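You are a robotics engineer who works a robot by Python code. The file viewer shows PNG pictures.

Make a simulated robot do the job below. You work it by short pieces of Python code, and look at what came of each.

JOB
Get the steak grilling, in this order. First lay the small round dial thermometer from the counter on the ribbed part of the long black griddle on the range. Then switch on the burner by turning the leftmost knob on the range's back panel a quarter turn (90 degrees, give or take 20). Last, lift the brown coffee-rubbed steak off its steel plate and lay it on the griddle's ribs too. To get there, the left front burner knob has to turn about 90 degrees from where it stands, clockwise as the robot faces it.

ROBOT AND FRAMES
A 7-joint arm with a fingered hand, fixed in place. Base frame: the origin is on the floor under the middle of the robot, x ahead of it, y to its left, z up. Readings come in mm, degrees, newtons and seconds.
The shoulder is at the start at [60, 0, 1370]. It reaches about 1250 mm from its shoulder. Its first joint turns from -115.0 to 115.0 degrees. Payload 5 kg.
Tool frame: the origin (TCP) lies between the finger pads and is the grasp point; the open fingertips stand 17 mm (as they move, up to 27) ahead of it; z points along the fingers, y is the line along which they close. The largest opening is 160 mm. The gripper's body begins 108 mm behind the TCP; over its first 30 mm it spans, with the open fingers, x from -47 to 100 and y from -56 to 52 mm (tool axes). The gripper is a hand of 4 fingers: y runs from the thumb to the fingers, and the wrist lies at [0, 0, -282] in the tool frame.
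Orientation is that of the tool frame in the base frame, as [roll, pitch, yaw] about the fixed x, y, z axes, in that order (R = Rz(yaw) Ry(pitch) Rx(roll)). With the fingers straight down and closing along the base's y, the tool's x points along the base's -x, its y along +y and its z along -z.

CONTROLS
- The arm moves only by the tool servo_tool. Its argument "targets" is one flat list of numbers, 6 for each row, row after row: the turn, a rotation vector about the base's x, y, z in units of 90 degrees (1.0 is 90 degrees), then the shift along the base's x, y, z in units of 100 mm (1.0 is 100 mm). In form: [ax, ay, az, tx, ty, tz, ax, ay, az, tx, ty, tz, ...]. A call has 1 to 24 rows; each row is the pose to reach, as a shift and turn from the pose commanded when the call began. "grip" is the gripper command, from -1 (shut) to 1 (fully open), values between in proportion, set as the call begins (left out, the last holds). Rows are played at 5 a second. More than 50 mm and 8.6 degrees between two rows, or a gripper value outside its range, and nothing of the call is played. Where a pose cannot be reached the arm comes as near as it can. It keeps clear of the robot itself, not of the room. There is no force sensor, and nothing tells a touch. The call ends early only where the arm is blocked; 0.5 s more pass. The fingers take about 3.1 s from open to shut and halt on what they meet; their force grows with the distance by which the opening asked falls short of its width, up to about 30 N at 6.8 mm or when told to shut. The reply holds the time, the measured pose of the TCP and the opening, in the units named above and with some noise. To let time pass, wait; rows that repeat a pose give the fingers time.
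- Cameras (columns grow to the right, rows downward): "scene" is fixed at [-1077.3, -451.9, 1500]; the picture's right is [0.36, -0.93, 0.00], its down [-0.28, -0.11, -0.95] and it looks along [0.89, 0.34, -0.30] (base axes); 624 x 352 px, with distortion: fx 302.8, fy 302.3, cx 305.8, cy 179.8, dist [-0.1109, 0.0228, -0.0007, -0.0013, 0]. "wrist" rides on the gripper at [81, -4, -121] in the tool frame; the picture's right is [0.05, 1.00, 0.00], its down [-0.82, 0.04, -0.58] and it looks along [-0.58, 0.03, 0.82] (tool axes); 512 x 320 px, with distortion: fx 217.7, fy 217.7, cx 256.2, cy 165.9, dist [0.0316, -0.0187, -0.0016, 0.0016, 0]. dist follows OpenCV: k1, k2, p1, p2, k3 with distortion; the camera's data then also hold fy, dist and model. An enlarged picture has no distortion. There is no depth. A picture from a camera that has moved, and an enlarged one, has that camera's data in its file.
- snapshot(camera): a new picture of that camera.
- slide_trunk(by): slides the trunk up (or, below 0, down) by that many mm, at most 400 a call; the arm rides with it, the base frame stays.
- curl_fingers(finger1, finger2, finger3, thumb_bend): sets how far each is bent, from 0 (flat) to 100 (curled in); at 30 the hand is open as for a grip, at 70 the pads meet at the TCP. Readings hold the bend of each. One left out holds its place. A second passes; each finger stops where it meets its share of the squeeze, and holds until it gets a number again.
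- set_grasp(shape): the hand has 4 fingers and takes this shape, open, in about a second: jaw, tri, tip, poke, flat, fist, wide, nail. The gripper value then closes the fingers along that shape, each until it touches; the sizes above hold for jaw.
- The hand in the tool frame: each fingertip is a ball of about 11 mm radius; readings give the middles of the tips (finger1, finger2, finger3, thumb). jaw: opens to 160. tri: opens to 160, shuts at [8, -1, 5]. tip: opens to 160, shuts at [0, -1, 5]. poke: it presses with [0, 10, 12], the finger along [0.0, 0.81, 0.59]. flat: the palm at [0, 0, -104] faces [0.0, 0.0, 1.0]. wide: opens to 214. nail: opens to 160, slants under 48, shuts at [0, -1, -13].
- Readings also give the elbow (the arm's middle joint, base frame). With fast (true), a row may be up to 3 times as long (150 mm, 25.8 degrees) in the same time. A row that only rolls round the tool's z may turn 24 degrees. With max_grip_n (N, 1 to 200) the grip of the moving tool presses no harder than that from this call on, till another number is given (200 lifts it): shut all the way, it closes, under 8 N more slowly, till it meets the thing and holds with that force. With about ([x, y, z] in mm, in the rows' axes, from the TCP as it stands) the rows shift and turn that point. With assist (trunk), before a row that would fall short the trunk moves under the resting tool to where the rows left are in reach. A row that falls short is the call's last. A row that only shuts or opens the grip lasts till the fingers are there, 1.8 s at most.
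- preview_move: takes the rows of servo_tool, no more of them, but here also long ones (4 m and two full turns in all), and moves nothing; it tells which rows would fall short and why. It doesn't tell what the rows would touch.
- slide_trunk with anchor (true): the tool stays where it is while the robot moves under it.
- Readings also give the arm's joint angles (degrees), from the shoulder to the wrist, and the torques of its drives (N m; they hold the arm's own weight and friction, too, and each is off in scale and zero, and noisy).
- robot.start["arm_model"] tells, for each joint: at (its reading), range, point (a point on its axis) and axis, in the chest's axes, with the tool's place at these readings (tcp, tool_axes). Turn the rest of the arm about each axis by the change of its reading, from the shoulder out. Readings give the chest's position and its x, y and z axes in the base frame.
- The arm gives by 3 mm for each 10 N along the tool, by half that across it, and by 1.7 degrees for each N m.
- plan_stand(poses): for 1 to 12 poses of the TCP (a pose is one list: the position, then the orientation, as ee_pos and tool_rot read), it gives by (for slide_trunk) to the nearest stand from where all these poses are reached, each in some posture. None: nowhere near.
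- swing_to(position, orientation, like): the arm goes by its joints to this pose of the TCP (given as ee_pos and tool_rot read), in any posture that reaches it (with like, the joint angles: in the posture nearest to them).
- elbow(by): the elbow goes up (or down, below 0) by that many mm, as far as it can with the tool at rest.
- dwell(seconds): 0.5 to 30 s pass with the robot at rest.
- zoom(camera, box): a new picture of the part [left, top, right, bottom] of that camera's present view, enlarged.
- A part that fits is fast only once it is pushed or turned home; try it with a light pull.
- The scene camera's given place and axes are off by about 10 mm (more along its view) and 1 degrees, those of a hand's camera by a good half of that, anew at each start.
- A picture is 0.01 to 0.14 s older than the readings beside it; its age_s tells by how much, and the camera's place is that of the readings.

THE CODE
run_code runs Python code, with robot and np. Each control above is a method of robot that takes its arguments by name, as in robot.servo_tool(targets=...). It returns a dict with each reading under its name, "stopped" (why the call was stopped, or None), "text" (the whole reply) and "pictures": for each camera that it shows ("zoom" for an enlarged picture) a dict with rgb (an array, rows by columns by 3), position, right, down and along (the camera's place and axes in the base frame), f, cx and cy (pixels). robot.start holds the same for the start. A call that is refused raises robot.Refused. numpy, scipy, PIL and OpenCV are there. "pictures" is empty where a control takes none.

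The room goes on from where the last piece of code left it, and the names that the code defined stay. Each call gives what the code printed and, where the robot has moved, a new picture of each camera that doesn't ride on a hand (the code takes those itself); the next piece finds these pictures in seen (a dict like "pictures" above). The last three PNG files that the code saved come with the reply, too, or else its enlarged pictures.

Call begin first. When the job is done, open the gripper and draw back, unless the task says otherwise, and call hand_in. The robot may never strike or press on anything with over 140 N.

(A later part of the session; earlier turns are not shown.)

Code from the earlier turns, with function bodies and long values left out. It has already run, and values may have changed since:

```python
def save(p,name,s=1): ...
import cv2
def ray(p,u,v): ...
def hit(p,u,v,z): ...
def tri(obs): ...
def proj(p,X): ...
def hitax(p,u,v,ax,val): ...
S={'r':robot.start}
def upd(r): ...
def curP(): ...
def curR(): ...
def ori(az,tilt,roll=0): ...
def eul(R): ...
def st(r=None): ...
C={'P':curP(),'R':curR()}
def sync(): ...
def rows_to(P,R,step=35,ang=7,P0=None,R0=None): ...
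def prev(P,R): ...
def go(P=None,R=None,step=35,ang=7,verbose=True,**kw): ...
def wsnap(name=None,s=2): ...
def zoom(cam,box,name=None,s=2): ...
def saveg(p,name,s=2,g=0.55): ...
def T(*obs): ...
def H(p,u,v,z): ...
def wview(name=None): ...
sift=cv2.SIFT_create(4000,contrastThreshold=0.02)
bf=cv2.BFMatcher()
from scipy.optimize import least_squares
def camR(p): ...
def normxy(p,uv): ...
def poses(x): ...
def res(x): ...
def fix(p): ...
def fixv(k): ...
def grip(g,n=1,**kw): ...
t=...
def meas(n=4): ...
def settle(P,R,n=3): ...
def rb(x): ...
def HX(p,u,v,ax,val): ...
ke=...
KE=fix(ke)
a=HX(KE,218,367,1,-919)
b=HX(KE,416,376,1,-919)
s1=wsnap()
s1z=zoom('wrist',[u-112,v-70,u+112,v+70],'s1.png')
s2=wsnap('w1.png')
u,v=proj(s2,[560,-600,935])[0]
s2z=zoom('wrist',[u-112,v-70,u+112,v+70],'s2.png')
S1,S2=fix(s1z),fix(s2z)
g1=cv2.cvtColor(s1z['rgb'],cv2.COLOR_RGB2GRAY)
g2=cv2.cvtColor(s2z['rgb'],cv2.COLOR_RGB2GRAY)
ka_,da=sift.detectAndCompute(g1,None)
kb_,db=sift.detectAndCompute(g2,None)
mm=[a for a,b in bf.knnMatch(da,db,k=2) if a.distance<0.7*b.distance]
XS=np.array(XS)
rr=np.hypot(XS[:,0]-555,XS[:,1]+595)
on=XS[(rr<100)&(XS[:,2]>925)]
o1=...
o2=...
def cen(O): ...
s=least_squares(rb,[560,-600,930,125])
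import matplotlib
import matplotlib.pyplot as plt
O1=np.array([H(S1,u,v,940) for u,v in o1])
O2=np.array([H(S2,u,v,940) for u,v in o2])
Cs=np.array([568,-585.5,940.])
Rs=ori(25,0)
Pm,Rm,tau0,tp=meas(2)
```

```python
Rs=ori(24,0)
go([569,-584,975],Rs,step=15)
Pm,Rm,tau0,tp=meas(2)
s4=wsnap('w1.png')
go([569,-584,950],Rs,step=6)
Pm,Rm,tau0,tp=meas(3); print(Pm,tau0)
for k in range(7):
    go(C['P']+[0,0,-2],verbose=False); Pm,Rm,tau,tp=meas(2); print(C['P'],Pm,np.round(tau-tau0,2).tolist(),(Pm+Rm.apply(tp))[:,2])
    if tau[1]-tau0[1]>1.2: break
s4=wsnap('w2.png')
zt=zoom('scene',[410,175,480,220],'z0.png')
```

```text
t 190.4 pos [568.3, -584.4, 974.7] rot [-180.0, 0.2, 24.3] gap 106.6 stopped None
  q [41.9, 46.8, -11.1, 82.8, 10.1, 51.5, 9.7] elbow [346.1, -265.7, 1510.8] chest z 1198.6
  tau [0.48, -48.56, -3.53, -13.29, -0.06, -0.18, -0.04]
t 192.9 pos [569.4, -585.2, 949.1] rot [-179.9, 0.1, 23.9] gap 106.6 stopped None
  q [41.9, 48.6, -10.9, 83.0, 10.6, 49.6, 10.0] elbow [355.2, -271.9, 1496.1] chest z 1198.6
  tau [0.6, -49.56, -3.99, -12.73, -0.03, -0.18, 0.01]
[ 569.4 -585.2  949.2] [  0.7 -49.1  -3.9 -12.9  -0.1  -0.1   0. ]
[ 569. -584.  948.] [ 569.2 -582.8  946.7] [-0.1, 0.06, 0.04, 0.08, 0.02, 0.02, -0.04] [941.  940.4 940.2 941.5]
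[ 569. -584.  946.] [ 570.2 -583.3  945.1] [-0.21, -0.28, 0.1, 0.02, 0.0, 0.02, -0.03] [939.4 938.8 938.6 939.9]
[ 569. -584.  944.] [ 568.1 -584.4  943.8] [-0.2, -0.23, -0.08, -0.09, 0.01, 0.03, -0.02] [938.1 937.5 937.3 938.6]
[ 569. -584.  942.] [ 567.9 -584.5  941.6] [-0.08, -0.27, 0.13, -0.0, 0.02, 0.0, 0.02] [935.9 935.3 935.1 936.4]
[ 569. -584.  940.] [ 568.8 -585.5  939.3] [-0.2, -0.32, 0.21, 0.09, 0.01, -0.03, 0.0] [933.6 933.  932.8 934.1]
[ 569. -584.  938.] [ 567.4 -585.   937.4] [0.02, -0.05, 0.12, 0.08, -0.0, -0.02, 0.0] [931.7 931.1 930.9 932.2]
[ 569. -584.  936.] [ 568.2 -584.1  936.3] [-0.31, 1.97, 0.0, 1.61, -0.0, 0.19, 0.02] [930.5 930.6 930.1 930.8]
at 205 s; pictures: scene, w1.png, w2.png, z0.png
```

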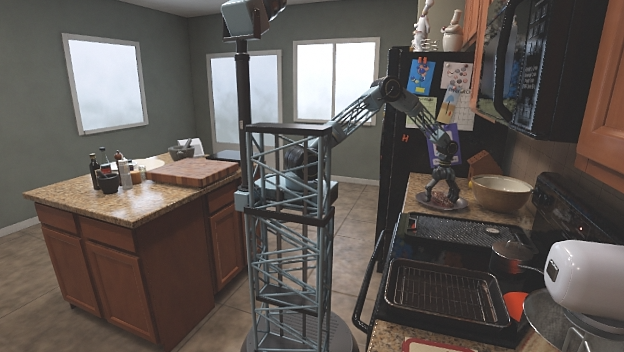

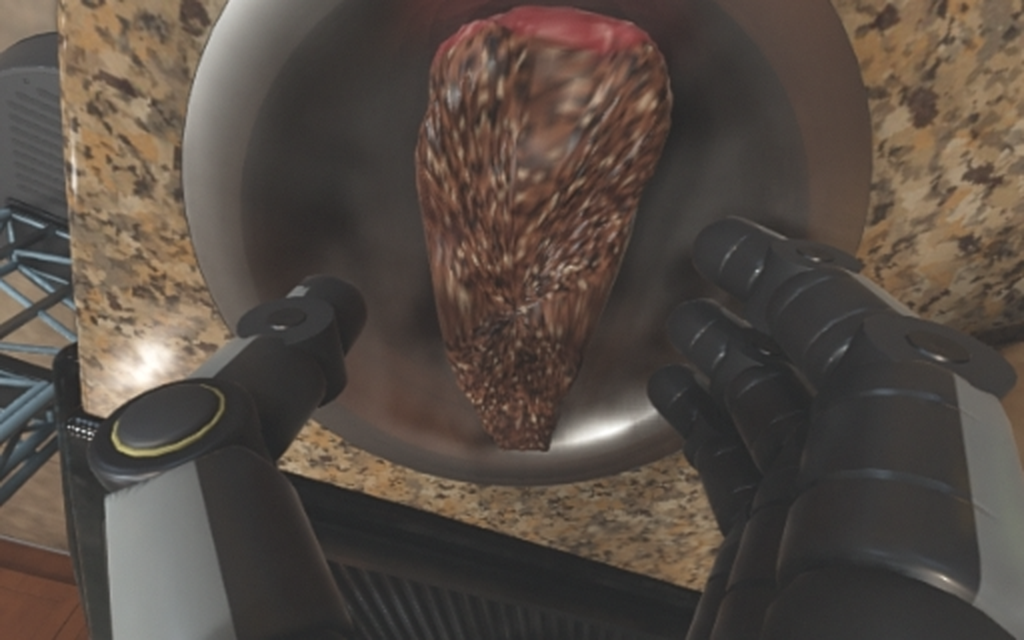

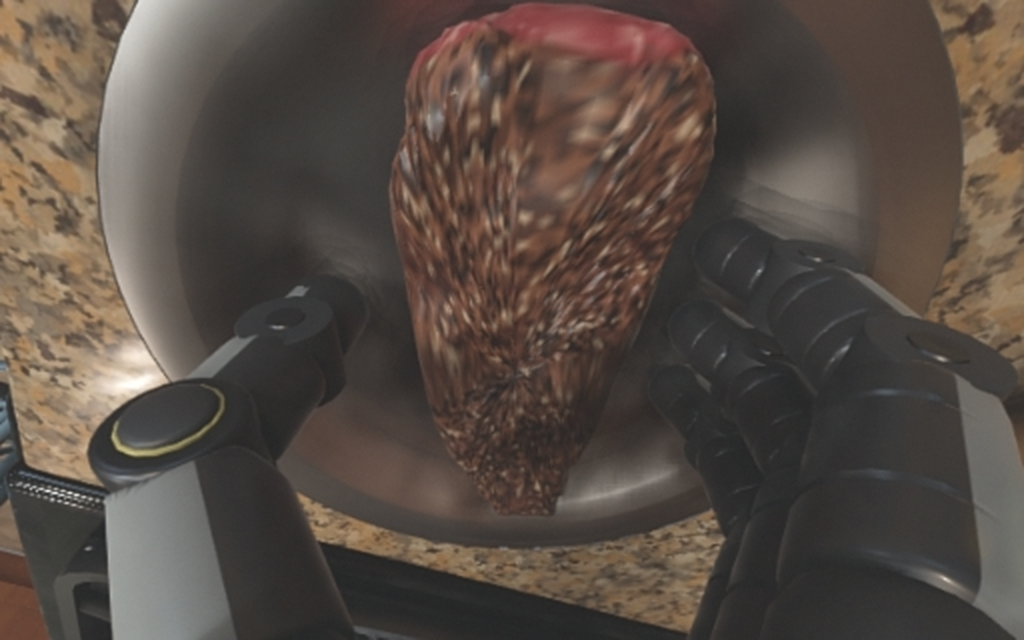

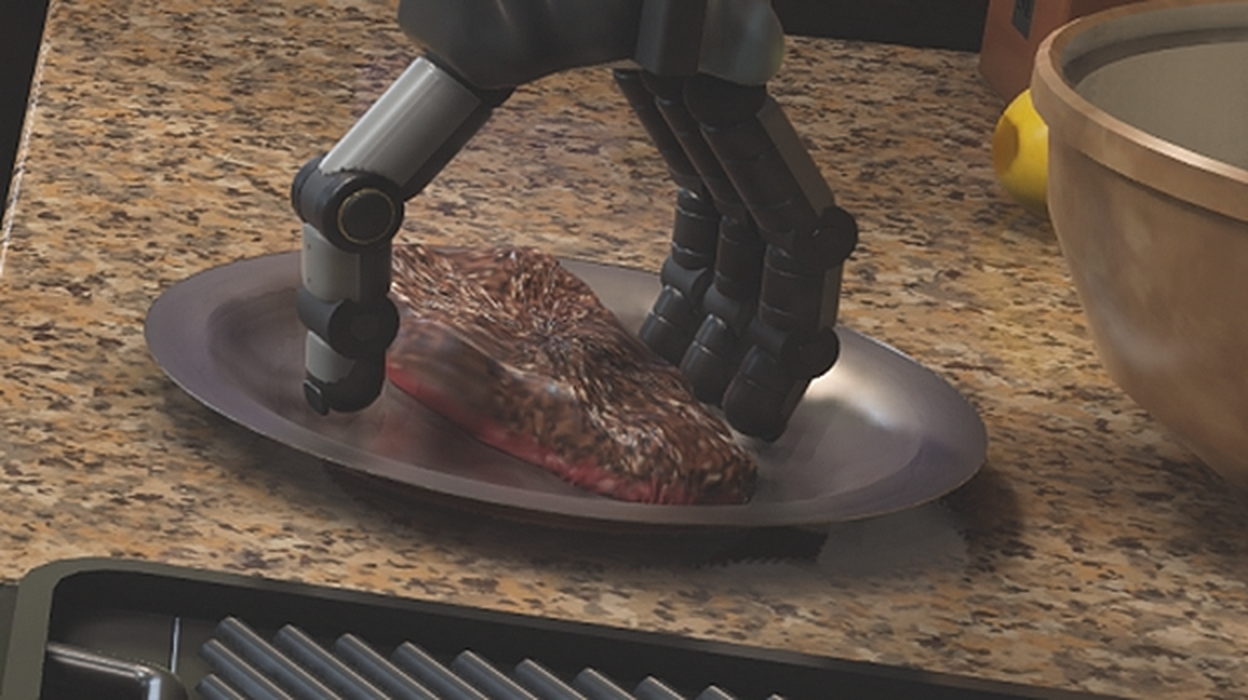

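```python
go(C['P']+[0.6,-1.5,3.5],verbose=False)
grip(-1,8,max_grip_n=18)
Pm,Rm,tau,tp=meas(2); print(Pm,tau,tp)
s5=wsnap('w1.png')
go(C['P']+[0,0,20],step=4)
Pm,Rm,tau,tp=meas(3); print(Pm,tau,tp)
s6=wsnap('w2.png')
zt=zoom('scene',[410,175,480,220],'z0.png')
```

```text
g -1 gap 62.9 [[30.1, 33.4, 7.0], [-0.9, 28.2, 6.7], [-29.9, 24.0, 6.6], [-0.7, -59.2, 3.7]] [58.0, 60.0, 63.0, 48.0] None
[ 568.9 -585.8  938.6] [ -0.  -49.   -3.  -11.7   0.1   0.4   0. ] [[ 30.   27.9   7. ]
 [  0.   23.8   7.5]
 [-29.9  18.9   6.6]
 [ -0.1 -62.8   4.5]]
t 211.8 pos [569.2, -585.5, 957.8] rot [-180.0, 0.2, 23.9] gap 46.6 stopped None
  q [41.9, 47.9, -11.1, 82.8, 10.5, 50.3, 10.0] elbow [351.8, -272.4, 1501.2] chest z 1198.6
  tau [0.42, -50.8, -3.8, -14.62, -0.05, 0.12, 0.06]
[ 569.2 -585.5  957.7] [  0.4 -51.1  -3.8 -14.1  -0.1   0.1  -0. ] [[ 29.7  18.5   5.9]
 [  0.3  14.3   6.9]
 [-29.7  10.2   5.4]
 [  0.2 -53.6   3.9]]
at 213 s; pictures: scene, w1.png, w2.png, z0.png
```

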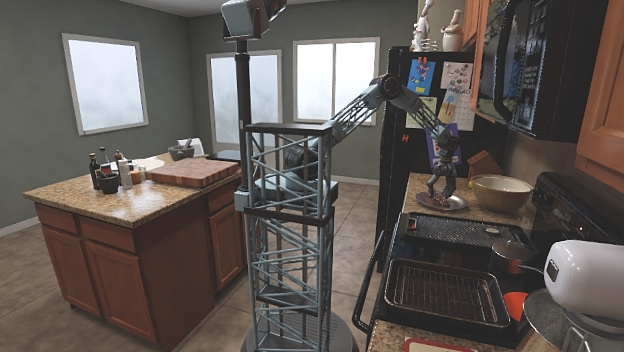

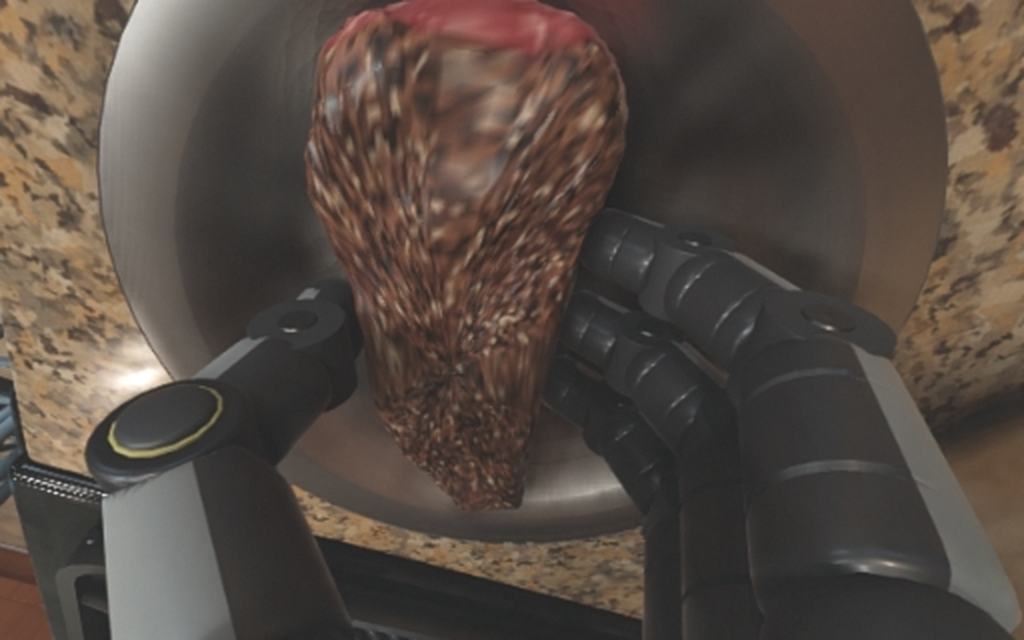

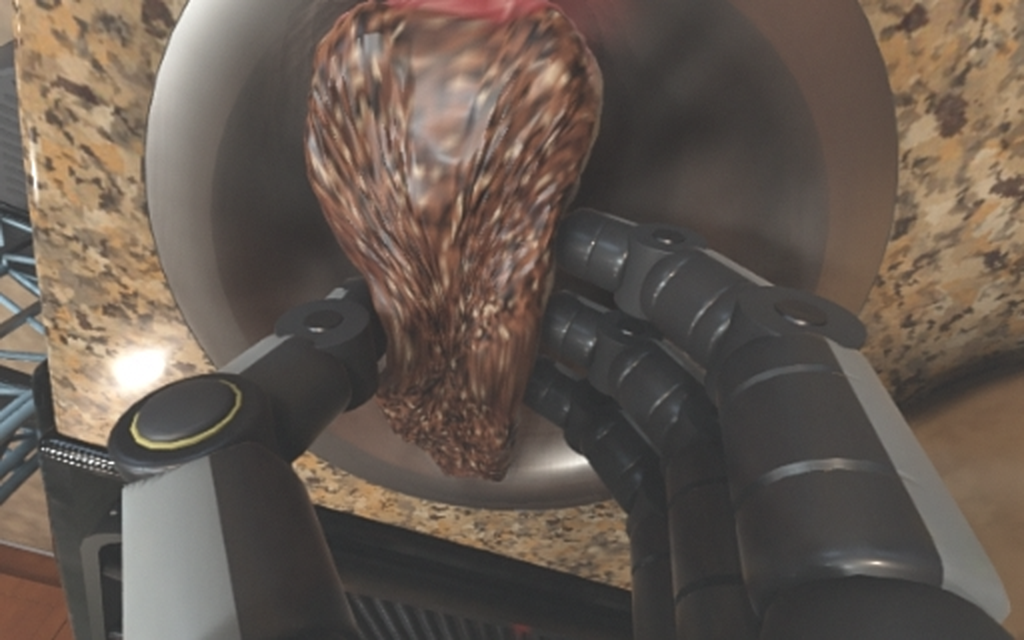

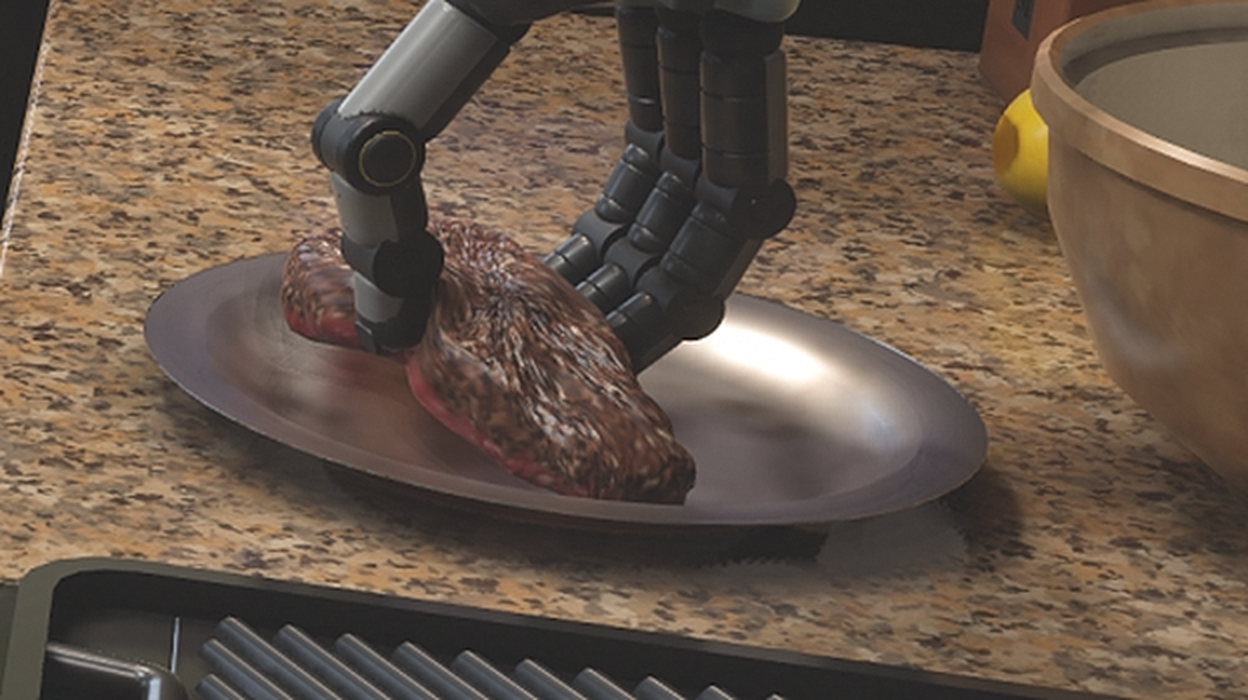

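```python
print(S['r']['finger_gap'])
go(C['P']+[0,0,15],step=5); print(S['r']['fingertips'])
Pm,Rm,tau,tp=meas(2); print(Pm,tau,tp,S['r']['finger_gap'])
s6=wsnap('w2.png')
zt=zoom('scene',[410,170,480,215],'z0.png')
```

```text
43.9
t 214.2 pos [566.8, -584.3, 973.7] rot [-180.0, 0.2, 23.9] gap 43.5 stopped None
  q [41.8, 46.7, -11.3, 83.1, 10.3, 51.2, 10.1] elbow [345.6, -268.5, 1510.0] chest z 1198.6
  tau [0.3, -50.34, -3.86, -15.04, -0.12, 0.13, 0.05]
[[29.3, 18.3, 5.9], [0.0, 13.6, 6.6], [-29.7, 9.8, 5.2], [0.2, -53.6, 3.9]]
[ 568.9 -584.6  972.1] [  0.7 -51.5  -4.  -14.5  -0.    0.1  -0. ] [[ 29.3  18.3   5.9]
 [  0.   13.6   6.6]
 [-29.7   9.8   5.2]
 [ -0.1 -52.6   3.6]] 43.0
at 215 s; pictures: scene, w2.png, z0.png
```

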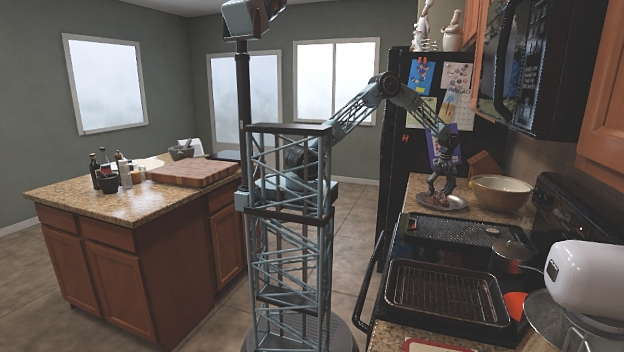

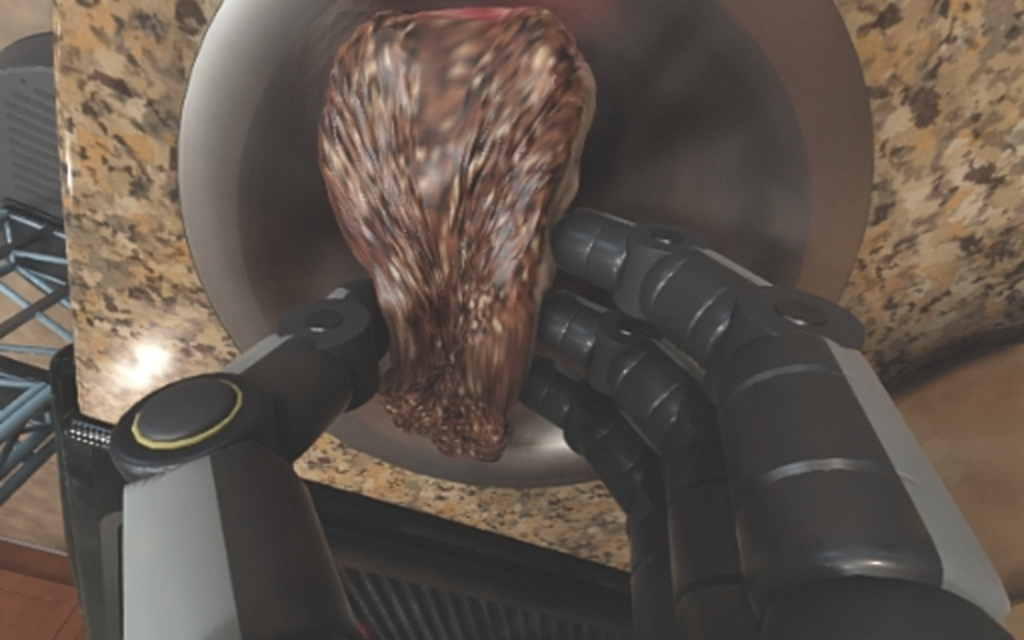

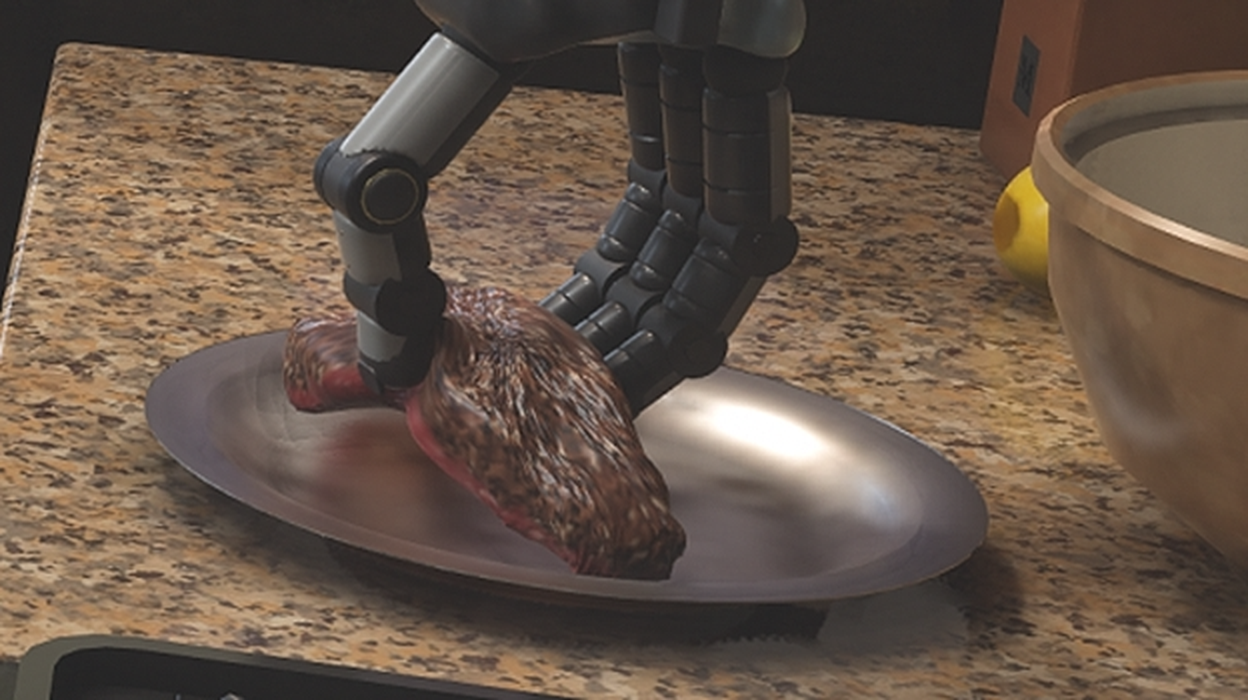

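```python
go([569.6,-585.5,1025],step=8); print(S['r']['fingertips'])
s6=wsnap('w2.png')
zt=zoom('scene',[400,165,490,220],'z0.png')
```

```text
t 217.1 pos [571.9, -585.4, 1023.3] rot [-180.0, 0.3, 23.8] gap 43.3 stopped None
  q [41.4, 43.7, -11.9, 81.8, 9.7, 55.5, 10.6] elbow [337.3, -253.5, 1529.2] chest z 1198.6
  tau [0.09, -51.03, -4.22, -15.82, -0.16, 0.1, 0.03]
[[30.0, 16.5, 5.4], [0.0, 13.6, 6.6], [-29.7, 9.8, 5.2], [-0.1, -52.6, 3.6]]
at 217 s; pictures: scene, w2.png, z0.png
```

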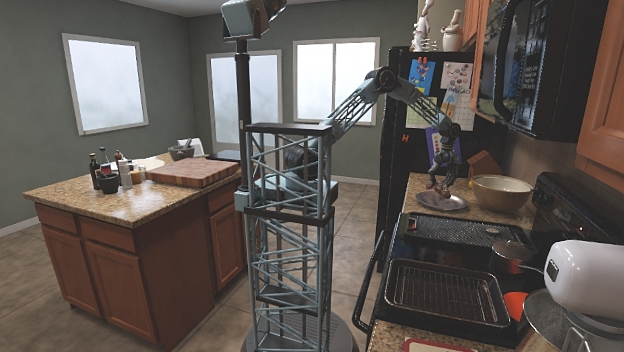

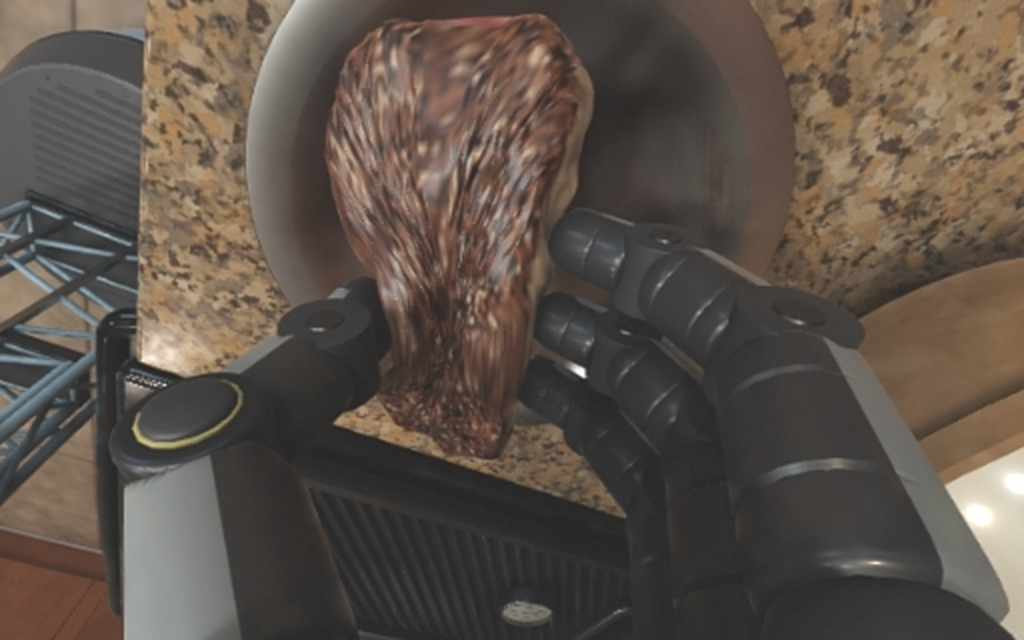

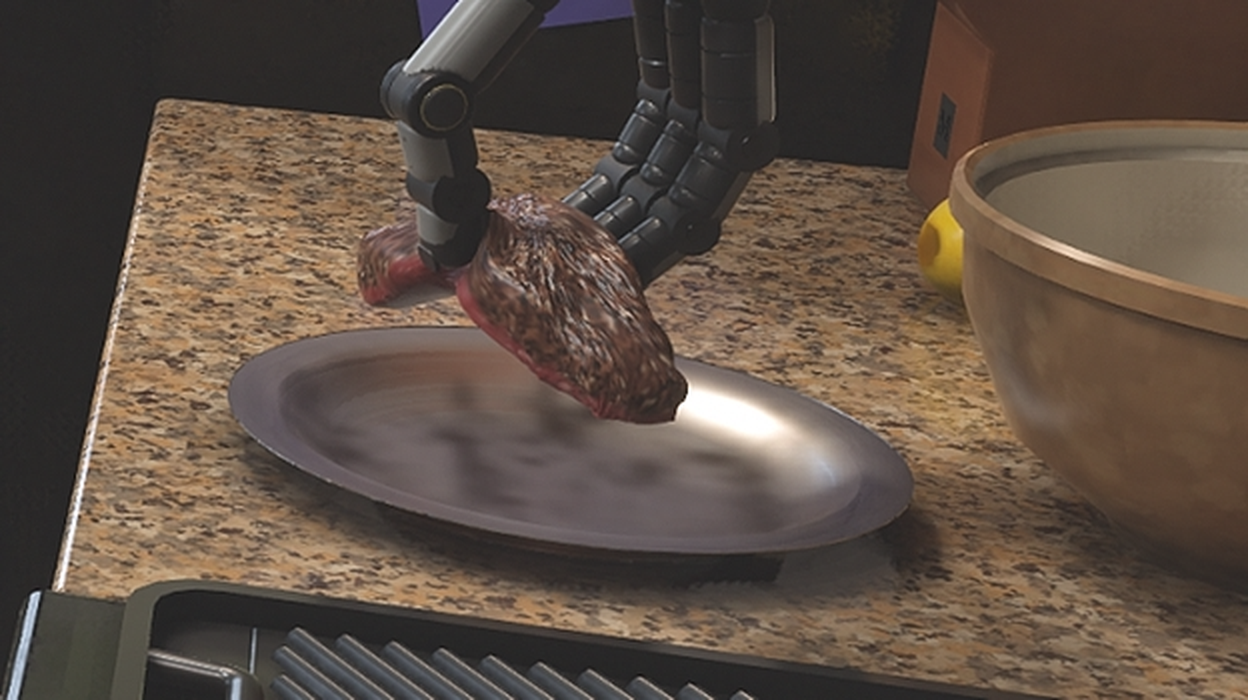

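```python
go([380,-595,1028],ori(-10,0),step=16,ang=3); print(S['r']['fingertips'])
go([174,-624,1025],ori(-70,0),step=16,ang=3.5); print(S['r']['fingertips'])
Pm,Rm,tau0,tp=meas(2); print(Pm,tau0)
s7=wsnap('w2.png')
zt=zoom('scene',[400,180,530,260],'z0.png')
```

```text
t 220.0 pos [377.8, -594.1, 1025.4] rot [-180.0, 0.4, -9.9] gap 42.6 stopped None
  q [46.6, 34.9, -20.5, 100.0, 15.3, 48.1, 25.9] elbow [267.3, -241.8, 1588.5] chest z 1198.5
  tau [0.22, -41.66, -5.81, -14.19, -0.1, 0.1, 0.08]
[[30.0, 16.5, 5.4], [0.2, 13.5, 5.9], [-30.3, 8.4, 6.3], [-0.1, -52.6, 3.6]]
t 224.1 pos [174.3, -623.1, 1022.3] rot [179.7, 0.2, -69.8] gap 39.2 stopped None
  q [51.9, 34.9, -36.2, 106.7, 26.9, 47.5, 57.9] elbow [233.7, -262.9, 1589.2] chest z 1198.5
  tau [0.49, -38.93, -9.02, -12.99, -0.15, -0.02, 0.06]
[[30.0, 14.0, 6.2], [-0.5, 11.9, 6.0], [-30.2, 8.1, 7.1], [-0.2, -50.7, 3.8]]
[ 174.2 -622.  1022.6] [  0.9 -38.4  -7.9 -12.1  -0.1  -0.   -0. ]
at 226 s; pictures: scene, w2.png, z0.png
```

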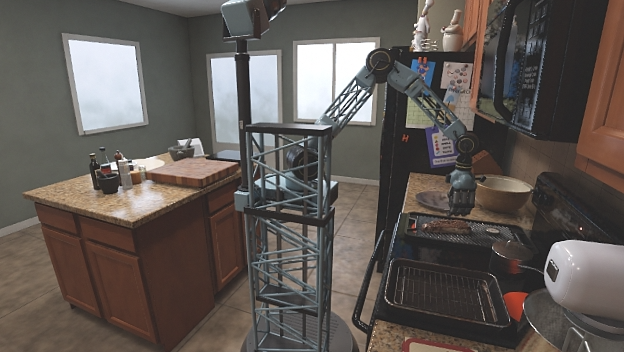

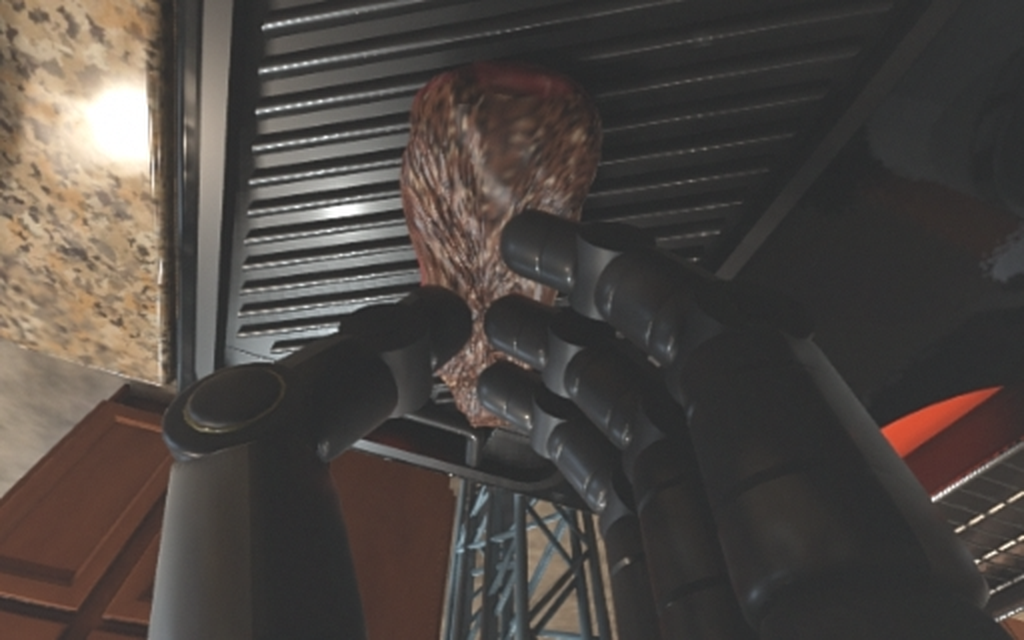

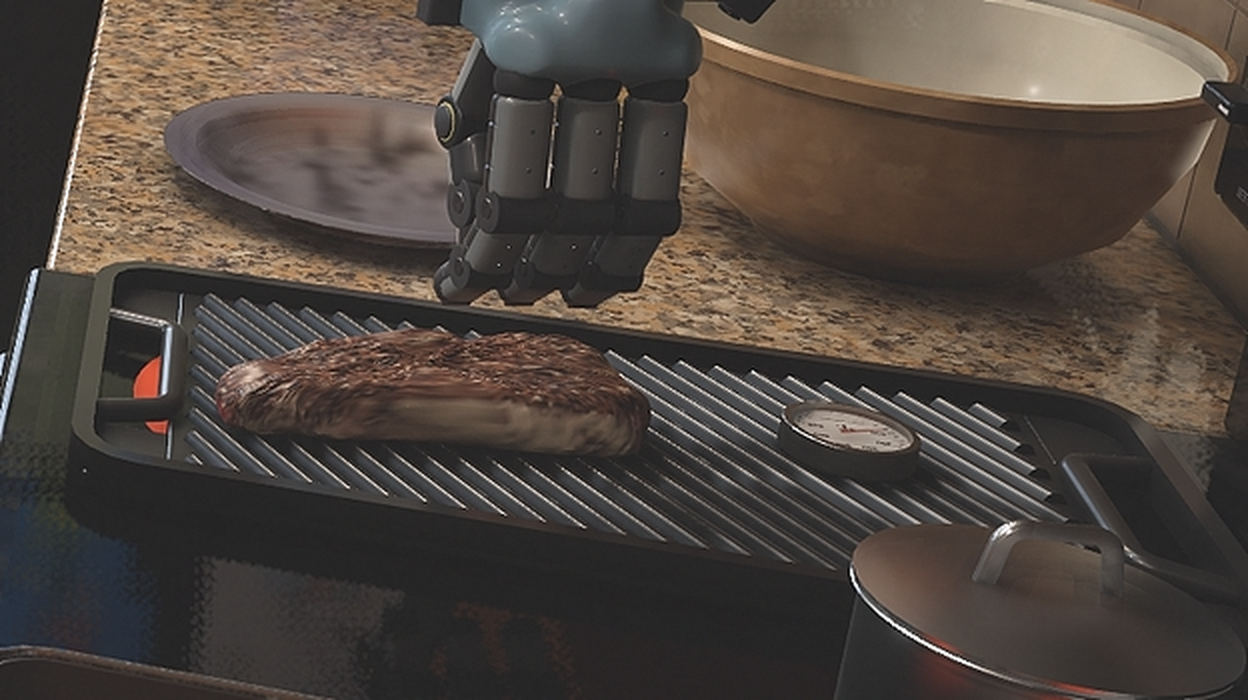

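```python
grip(1,3)
go([195,-620,1080],ori(-80,30),step=20)
robot.dwell(seconds=0.5)
s8=wsnap('w2.png'); u,v=proj(s8,[190,-600,950])[0]; s8z=zoom('wrist',[u-140,v-100,u+140,v+100]); saveg(s8z,'s1.png',2,0.75)
zt=zoom('scene',[400,205,500,255],'z0.png')
```

```text
g 1 gap 159.9 [[30.6, 89.6, 6.9], [0.1, 91.2, 5.3], [-30.0, 91.5, 6.9], [-0.3, -93.2, 3.7]] [30.0, 29.0, 30.0, 30.0] None
t 230.8 pos [193.0, -618.8, 1078.0] rot [180.0, -29.9, -80.0] gap 159.9 stopped None
  q [53.1, 18.1, -27.2, 126.9, 44.2, 9.4, 51.0] elbow [156.1, -165.7, 1660.1] chest z 1198.5
  tau [-0.11, -28.31, -4.39, -12.03, -0.02, -0.9, -0.05]
at 231 s; pictures: scene, w2.png, s1.png, z0.png
```

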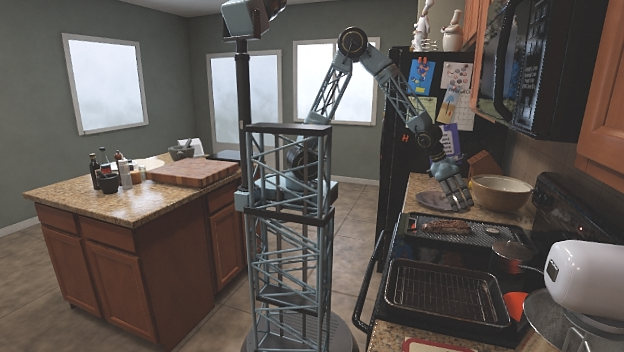

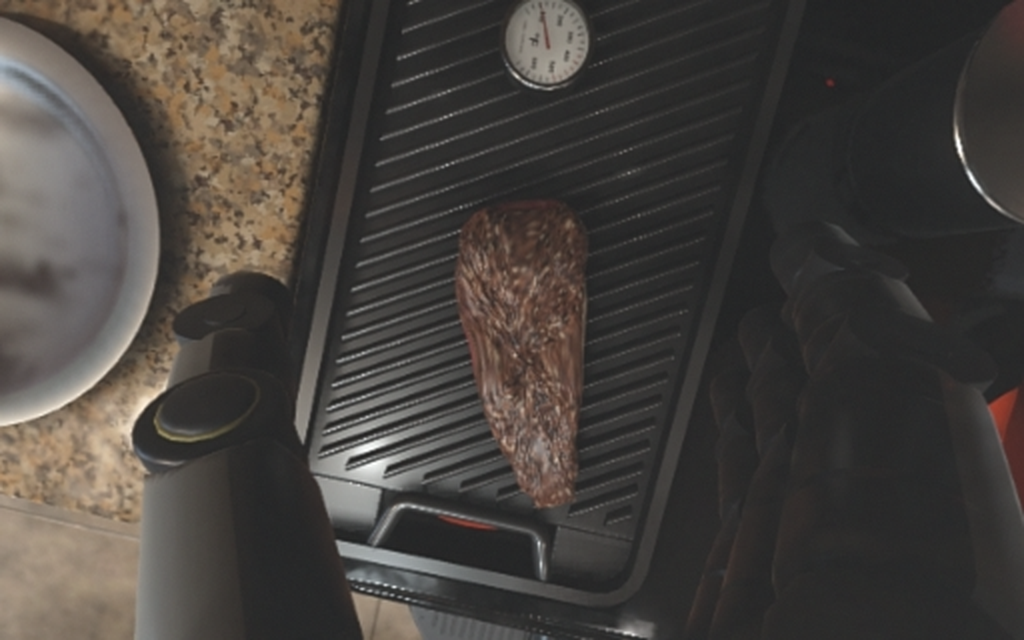

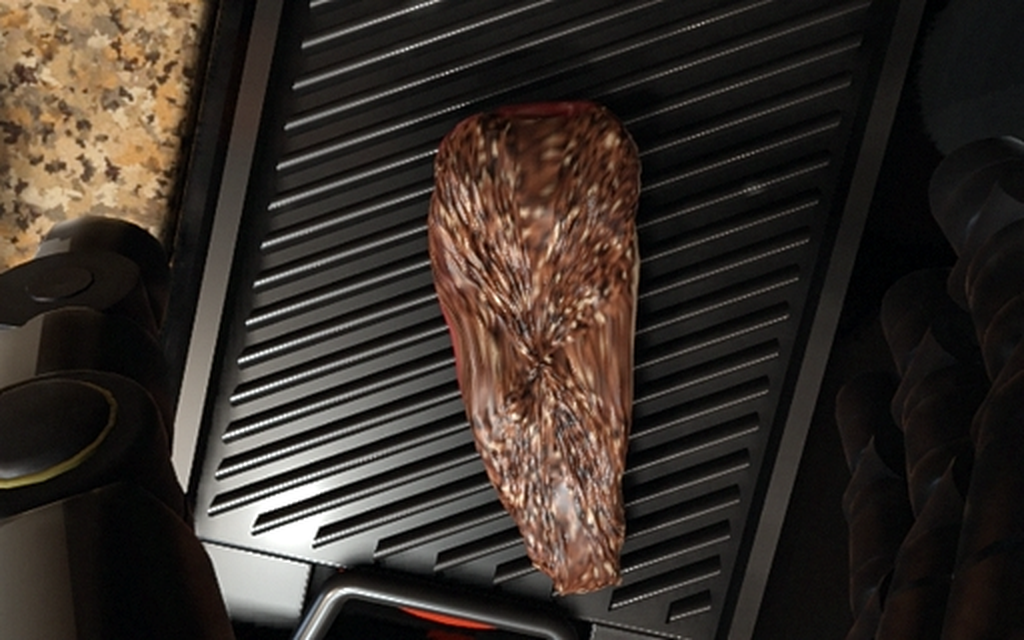

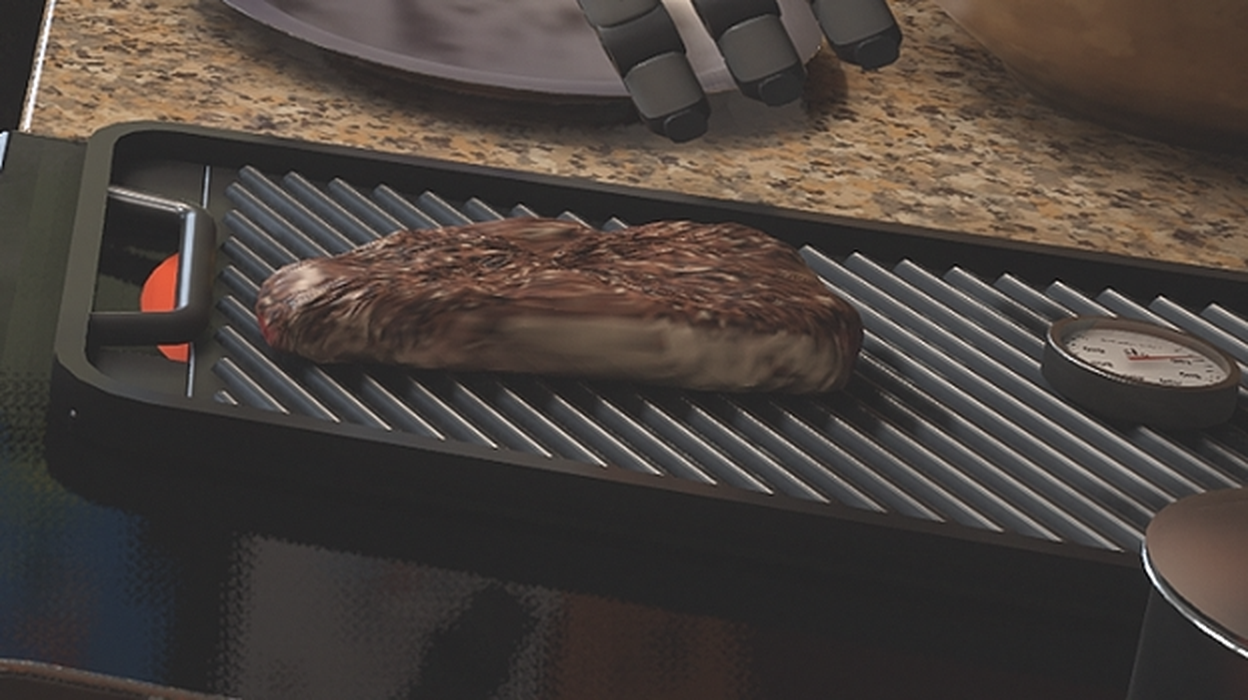

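```python
S8=fix(s8z)
o=[(470,115),(520,102),(600,102),(632,135),(641,200),(637,300),(632,420),(625,520),(620,582),(560,596),(530,555),(495,490),(465,400),(440,300),(428,220),(437,150)]
O=np.array([H(S8,u,v,955) for u,v in o]); c=cen(O); print(c, 'tip',H(S8,590,590,950))
print('thermo',H(fix(s8),547,41,950))
Rs2=ori(c[2],0); Cs2=np.array([c[0],c[1],956.])
print(Rs2.inv().apply(O-Cs2)[:,:2].round().tolist())
grip(0.35,3)
go(Cs2+[0,0,70],Rs2,step=20)
go(Cs2+[0,0,20],Rs2,step=10)
Pm,Rm,tau0,tp=meas(2); print(Pm-Cs2,tau0)
s9=wsnap('w1.png')
zt=zoom('scene',[400,195,500,255],'z0.png')
```

```text
(179.29613173279924, -601.4328859069589, np.float64(-71.08869834788482)) tip [ 135.9 -497.1  950. ]
thermo [ 210.6 -782.1  950. ]
[[86.0, -21.0], [89.0, -2.0], [86.0, 29.0], [72.0, 41.0], [47.0, 42.0], [8.0, 37.0], [-41.0, 31.0], [-82.0, 24.0], [-108.0, 20.0], [-111.0, -6.0], [-92.0, -16.0], [-64.0, -28.0], [-25.0, -36.0], [16.0, -41.0], [47.0, -42.0], [74.0, -36.0]]
g 0.35 gap 106.7 [[30.4, 63.9, 5.8], [0.2, 64.1, 6.2], [-29.5, 64.1, 5.8], [-0.2, -66.9, 3.8]] [43.0, 43.0, 43.0, 43.0] None
t 234.7 pos [175.5, -600.4, 1026.2] rot [180.0, 0.1, -71.2] gap 106.7 stopped None
  q [49.3, 33.2, -38.1, 109.9, 27.6, 46.6, 58.7] elbow [237.6, -245.1, 1601.7] chest z 1198.5
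  tau [0.68, -35.87, -7.59, -11.03, -0.11, -0.1, 0.07]
t 236.0 pos [179.5, -602.2, 975.7] rot [180.0, 0.2, -71.2] gap 106.7 stopped None
  q [52.3, 36.9, -34.2, 110.7, 30.3, 41.8, 56.8] elbow [240.7, -274.9, 1578.3] chest z 1198.7
  tau [0.71, -38.19, -7.54, -9.93, -0.06, -0.08, -0.01]
[ 0.2 -0.8 19.7] [  0.4 -37.7  -7.8 -10.1  -0.1  -0.1   0. ]
at 237 s; pictures: scene, w1.png, z0.png
```

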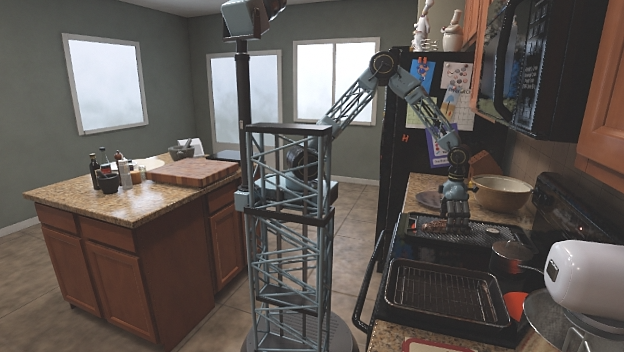

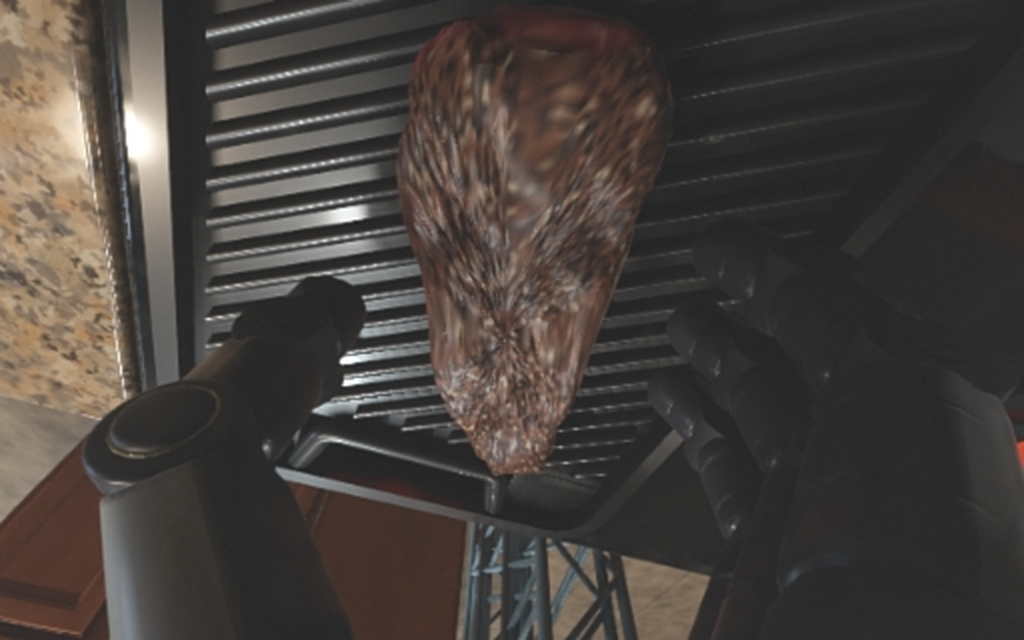

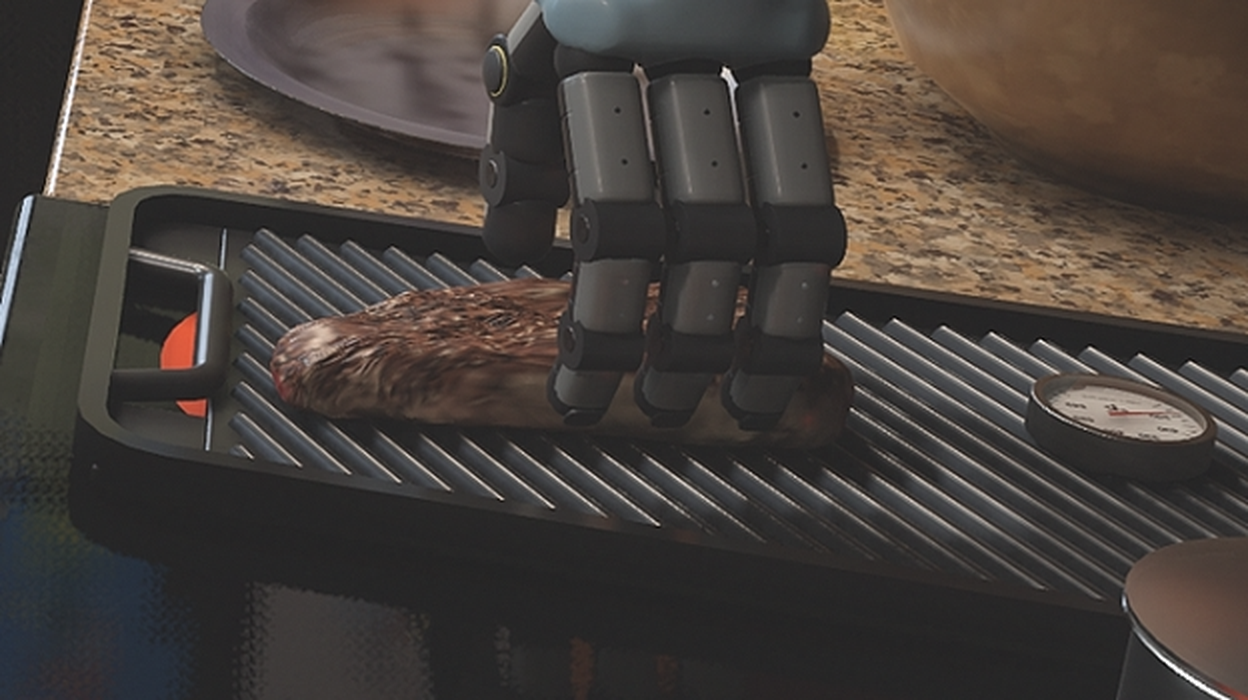

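```python
go(Cs2+[0,0,0],Rs2,step=5)
print(np.array(S['r']['joint torques'])-tau0)
for i in range(8):
    r=grip(-1,2,max_grip_n=14)
    if r['finger_gap']<55: break
P0=C['P'].copy()
if 40<r['finger_gap']<68:
    go(P0+[0,0,25],step=7); print(S['r']['fingertips'])
    go(P0+[0,-8,50],step=9); print(S['r']['fingertips'])
    za_=zoom('scene',[400,195,500,255],'z1.png')
    go(P0+[0,-20,45],step=9,verbose=False)
    go(P0+[0,-22,2],step=5); print(S['r']['fingertips'])
s9=wsnap('w1.png')
zt=zoom('scene',[400,195,500,255],'z0.png')
```

```text
t 238.0 pos [178.3, -602.3, 956.6] rot [180.0, 0.1, -71.2] gap 106.7 stopped None
  q [53.2, 38.4, -33.0, 111.0, 31.6, 40.0, 55.7] elbow [245.0, -283.8, 1567.1] chest z 1198.7
  tau [0.84, -39.11, -7.63, -9.35, -0.06, -0.12, -0.01]
[ 0.4 -1.4  0.2  0.8  0.  -0.1 -0. ]
g -1 gap 63.0 [[30.8, 39.6, 6.6], [-0.2, 36.8, 7.1], [-29.6, 32.5, 6.4], [-0.7, -49.7, 4.0]] [55.0, 57.0, 59.0, 51.0] None
g -1 gap 60.9 [[29.7, 33.0, 7.3], [0.1, 28.2, 7.5], [-29.9, 25.1, 7.5], [-0.2, -55.8, 4.9]] [59.0, 60.0, 62.0, 48.0] None
g -1 gap 54.0 [[29.7, 24.0, 7.0], [0.0, 20.6, 6.8], [-30.1, 16.1, 6.3], [-0.8, -62.2, 2.6]] [63.0, 65.0, 67.0, 47.0] None
t 243.7 pos [179.2, -601.8, 980.5] rot [179.9, 0.1, -71.2] gap 45.2 stopped None
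  q [51.8, 36.4, -34.6, 110.9, 30.0, 42.0, 57.1] elbow [243.2, -269.7, 1581.5] chest z 1198.7
  tau [0.83, -38.63, -7.77, -11.44, -0.1, 0.11, 0.04]
[[29.9, 13.4, 7.6], [0.6, 10.5, 7.0], [-30.2, 7.3, 6.1], [-0.3, -61.0, 3.2]]
t 244.8 pos [178.1, -610.5, 1004.2] rot [179.9, 0.2, -71.2] gap 41.2 stopped None
  q [51.1, 35.3, -36.0, 109.1, 28.4, 44.9, 58.4] elbow [237.6, -262.1, 1587.1] chest z 1198.7
  tau [0.84, -38.55, -8.05, -11.89, 0.05, -0.1, -0.07]
[[30.1, 9.0, 6.9], [-0.4, 8.4, 7.7], [-30.3, 6.4, 5.8], [0.3, -57.3, 3.9]]
t 248.8 pos [175.2, -623.3, 969.1] rot [-179.9, -0.3, -71.5] gap 0.0 stopped None
  q [54.0, 39.2, -33.6, 107.6, 31.3, 42.4, 56.1] elbow [240.7, -292.3, 1563.9] chest z 1198.5
  tau [-2.32, -23.26, 0.24, -1.62, 0.63, 0.41, -0.04]
ERR [-4.1  0.1 11.1] 0.5186070185725693 clock: 248.8
ee_pos: [175.2, -623.3, 969.1]
tool_rot: [-179.9, -0.3, -71.5]
finger_gap: 0.0
shape: jaw
bend: [74.0, 72.0, 73.0, 68.0]
fingertips: [[29.9, -0.8, 3.5], [-0.1, 4.6, 6.1], [-30.1, 0.1, 4.3], [0.2, -13.3, 2.0]]
joint angles: [54.0, 39.2, -33.6, 107.6, 31.3, 42.4, 56.1]
joint torques: [-2.32, -23.26, 0.24, -1.62, 0.63, 0.41, -0.04]
elbow: [240.7, -292.3, 1563.9]
joints allow a turn about the tool's z of: [140.0, -280.0]
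trunk travel left (down, up): [-555.0, 435.0]
chest position: [-0.6, 1.1, 1198.5]
chest axes: [[1.0, -0.0003, 0.0006], [0.0003, 1.0, -0.001], [-0.0006, 0.001, 1.0]]
[[29.9, -0.8, 3.5], [-0.1, 4.6, 6.1], [-30.1, 0.1, 4.3], [0.2, -13.3, 2.0]]
at 249 s; pictures: scene, z1.png, w1.png, z0.png
```

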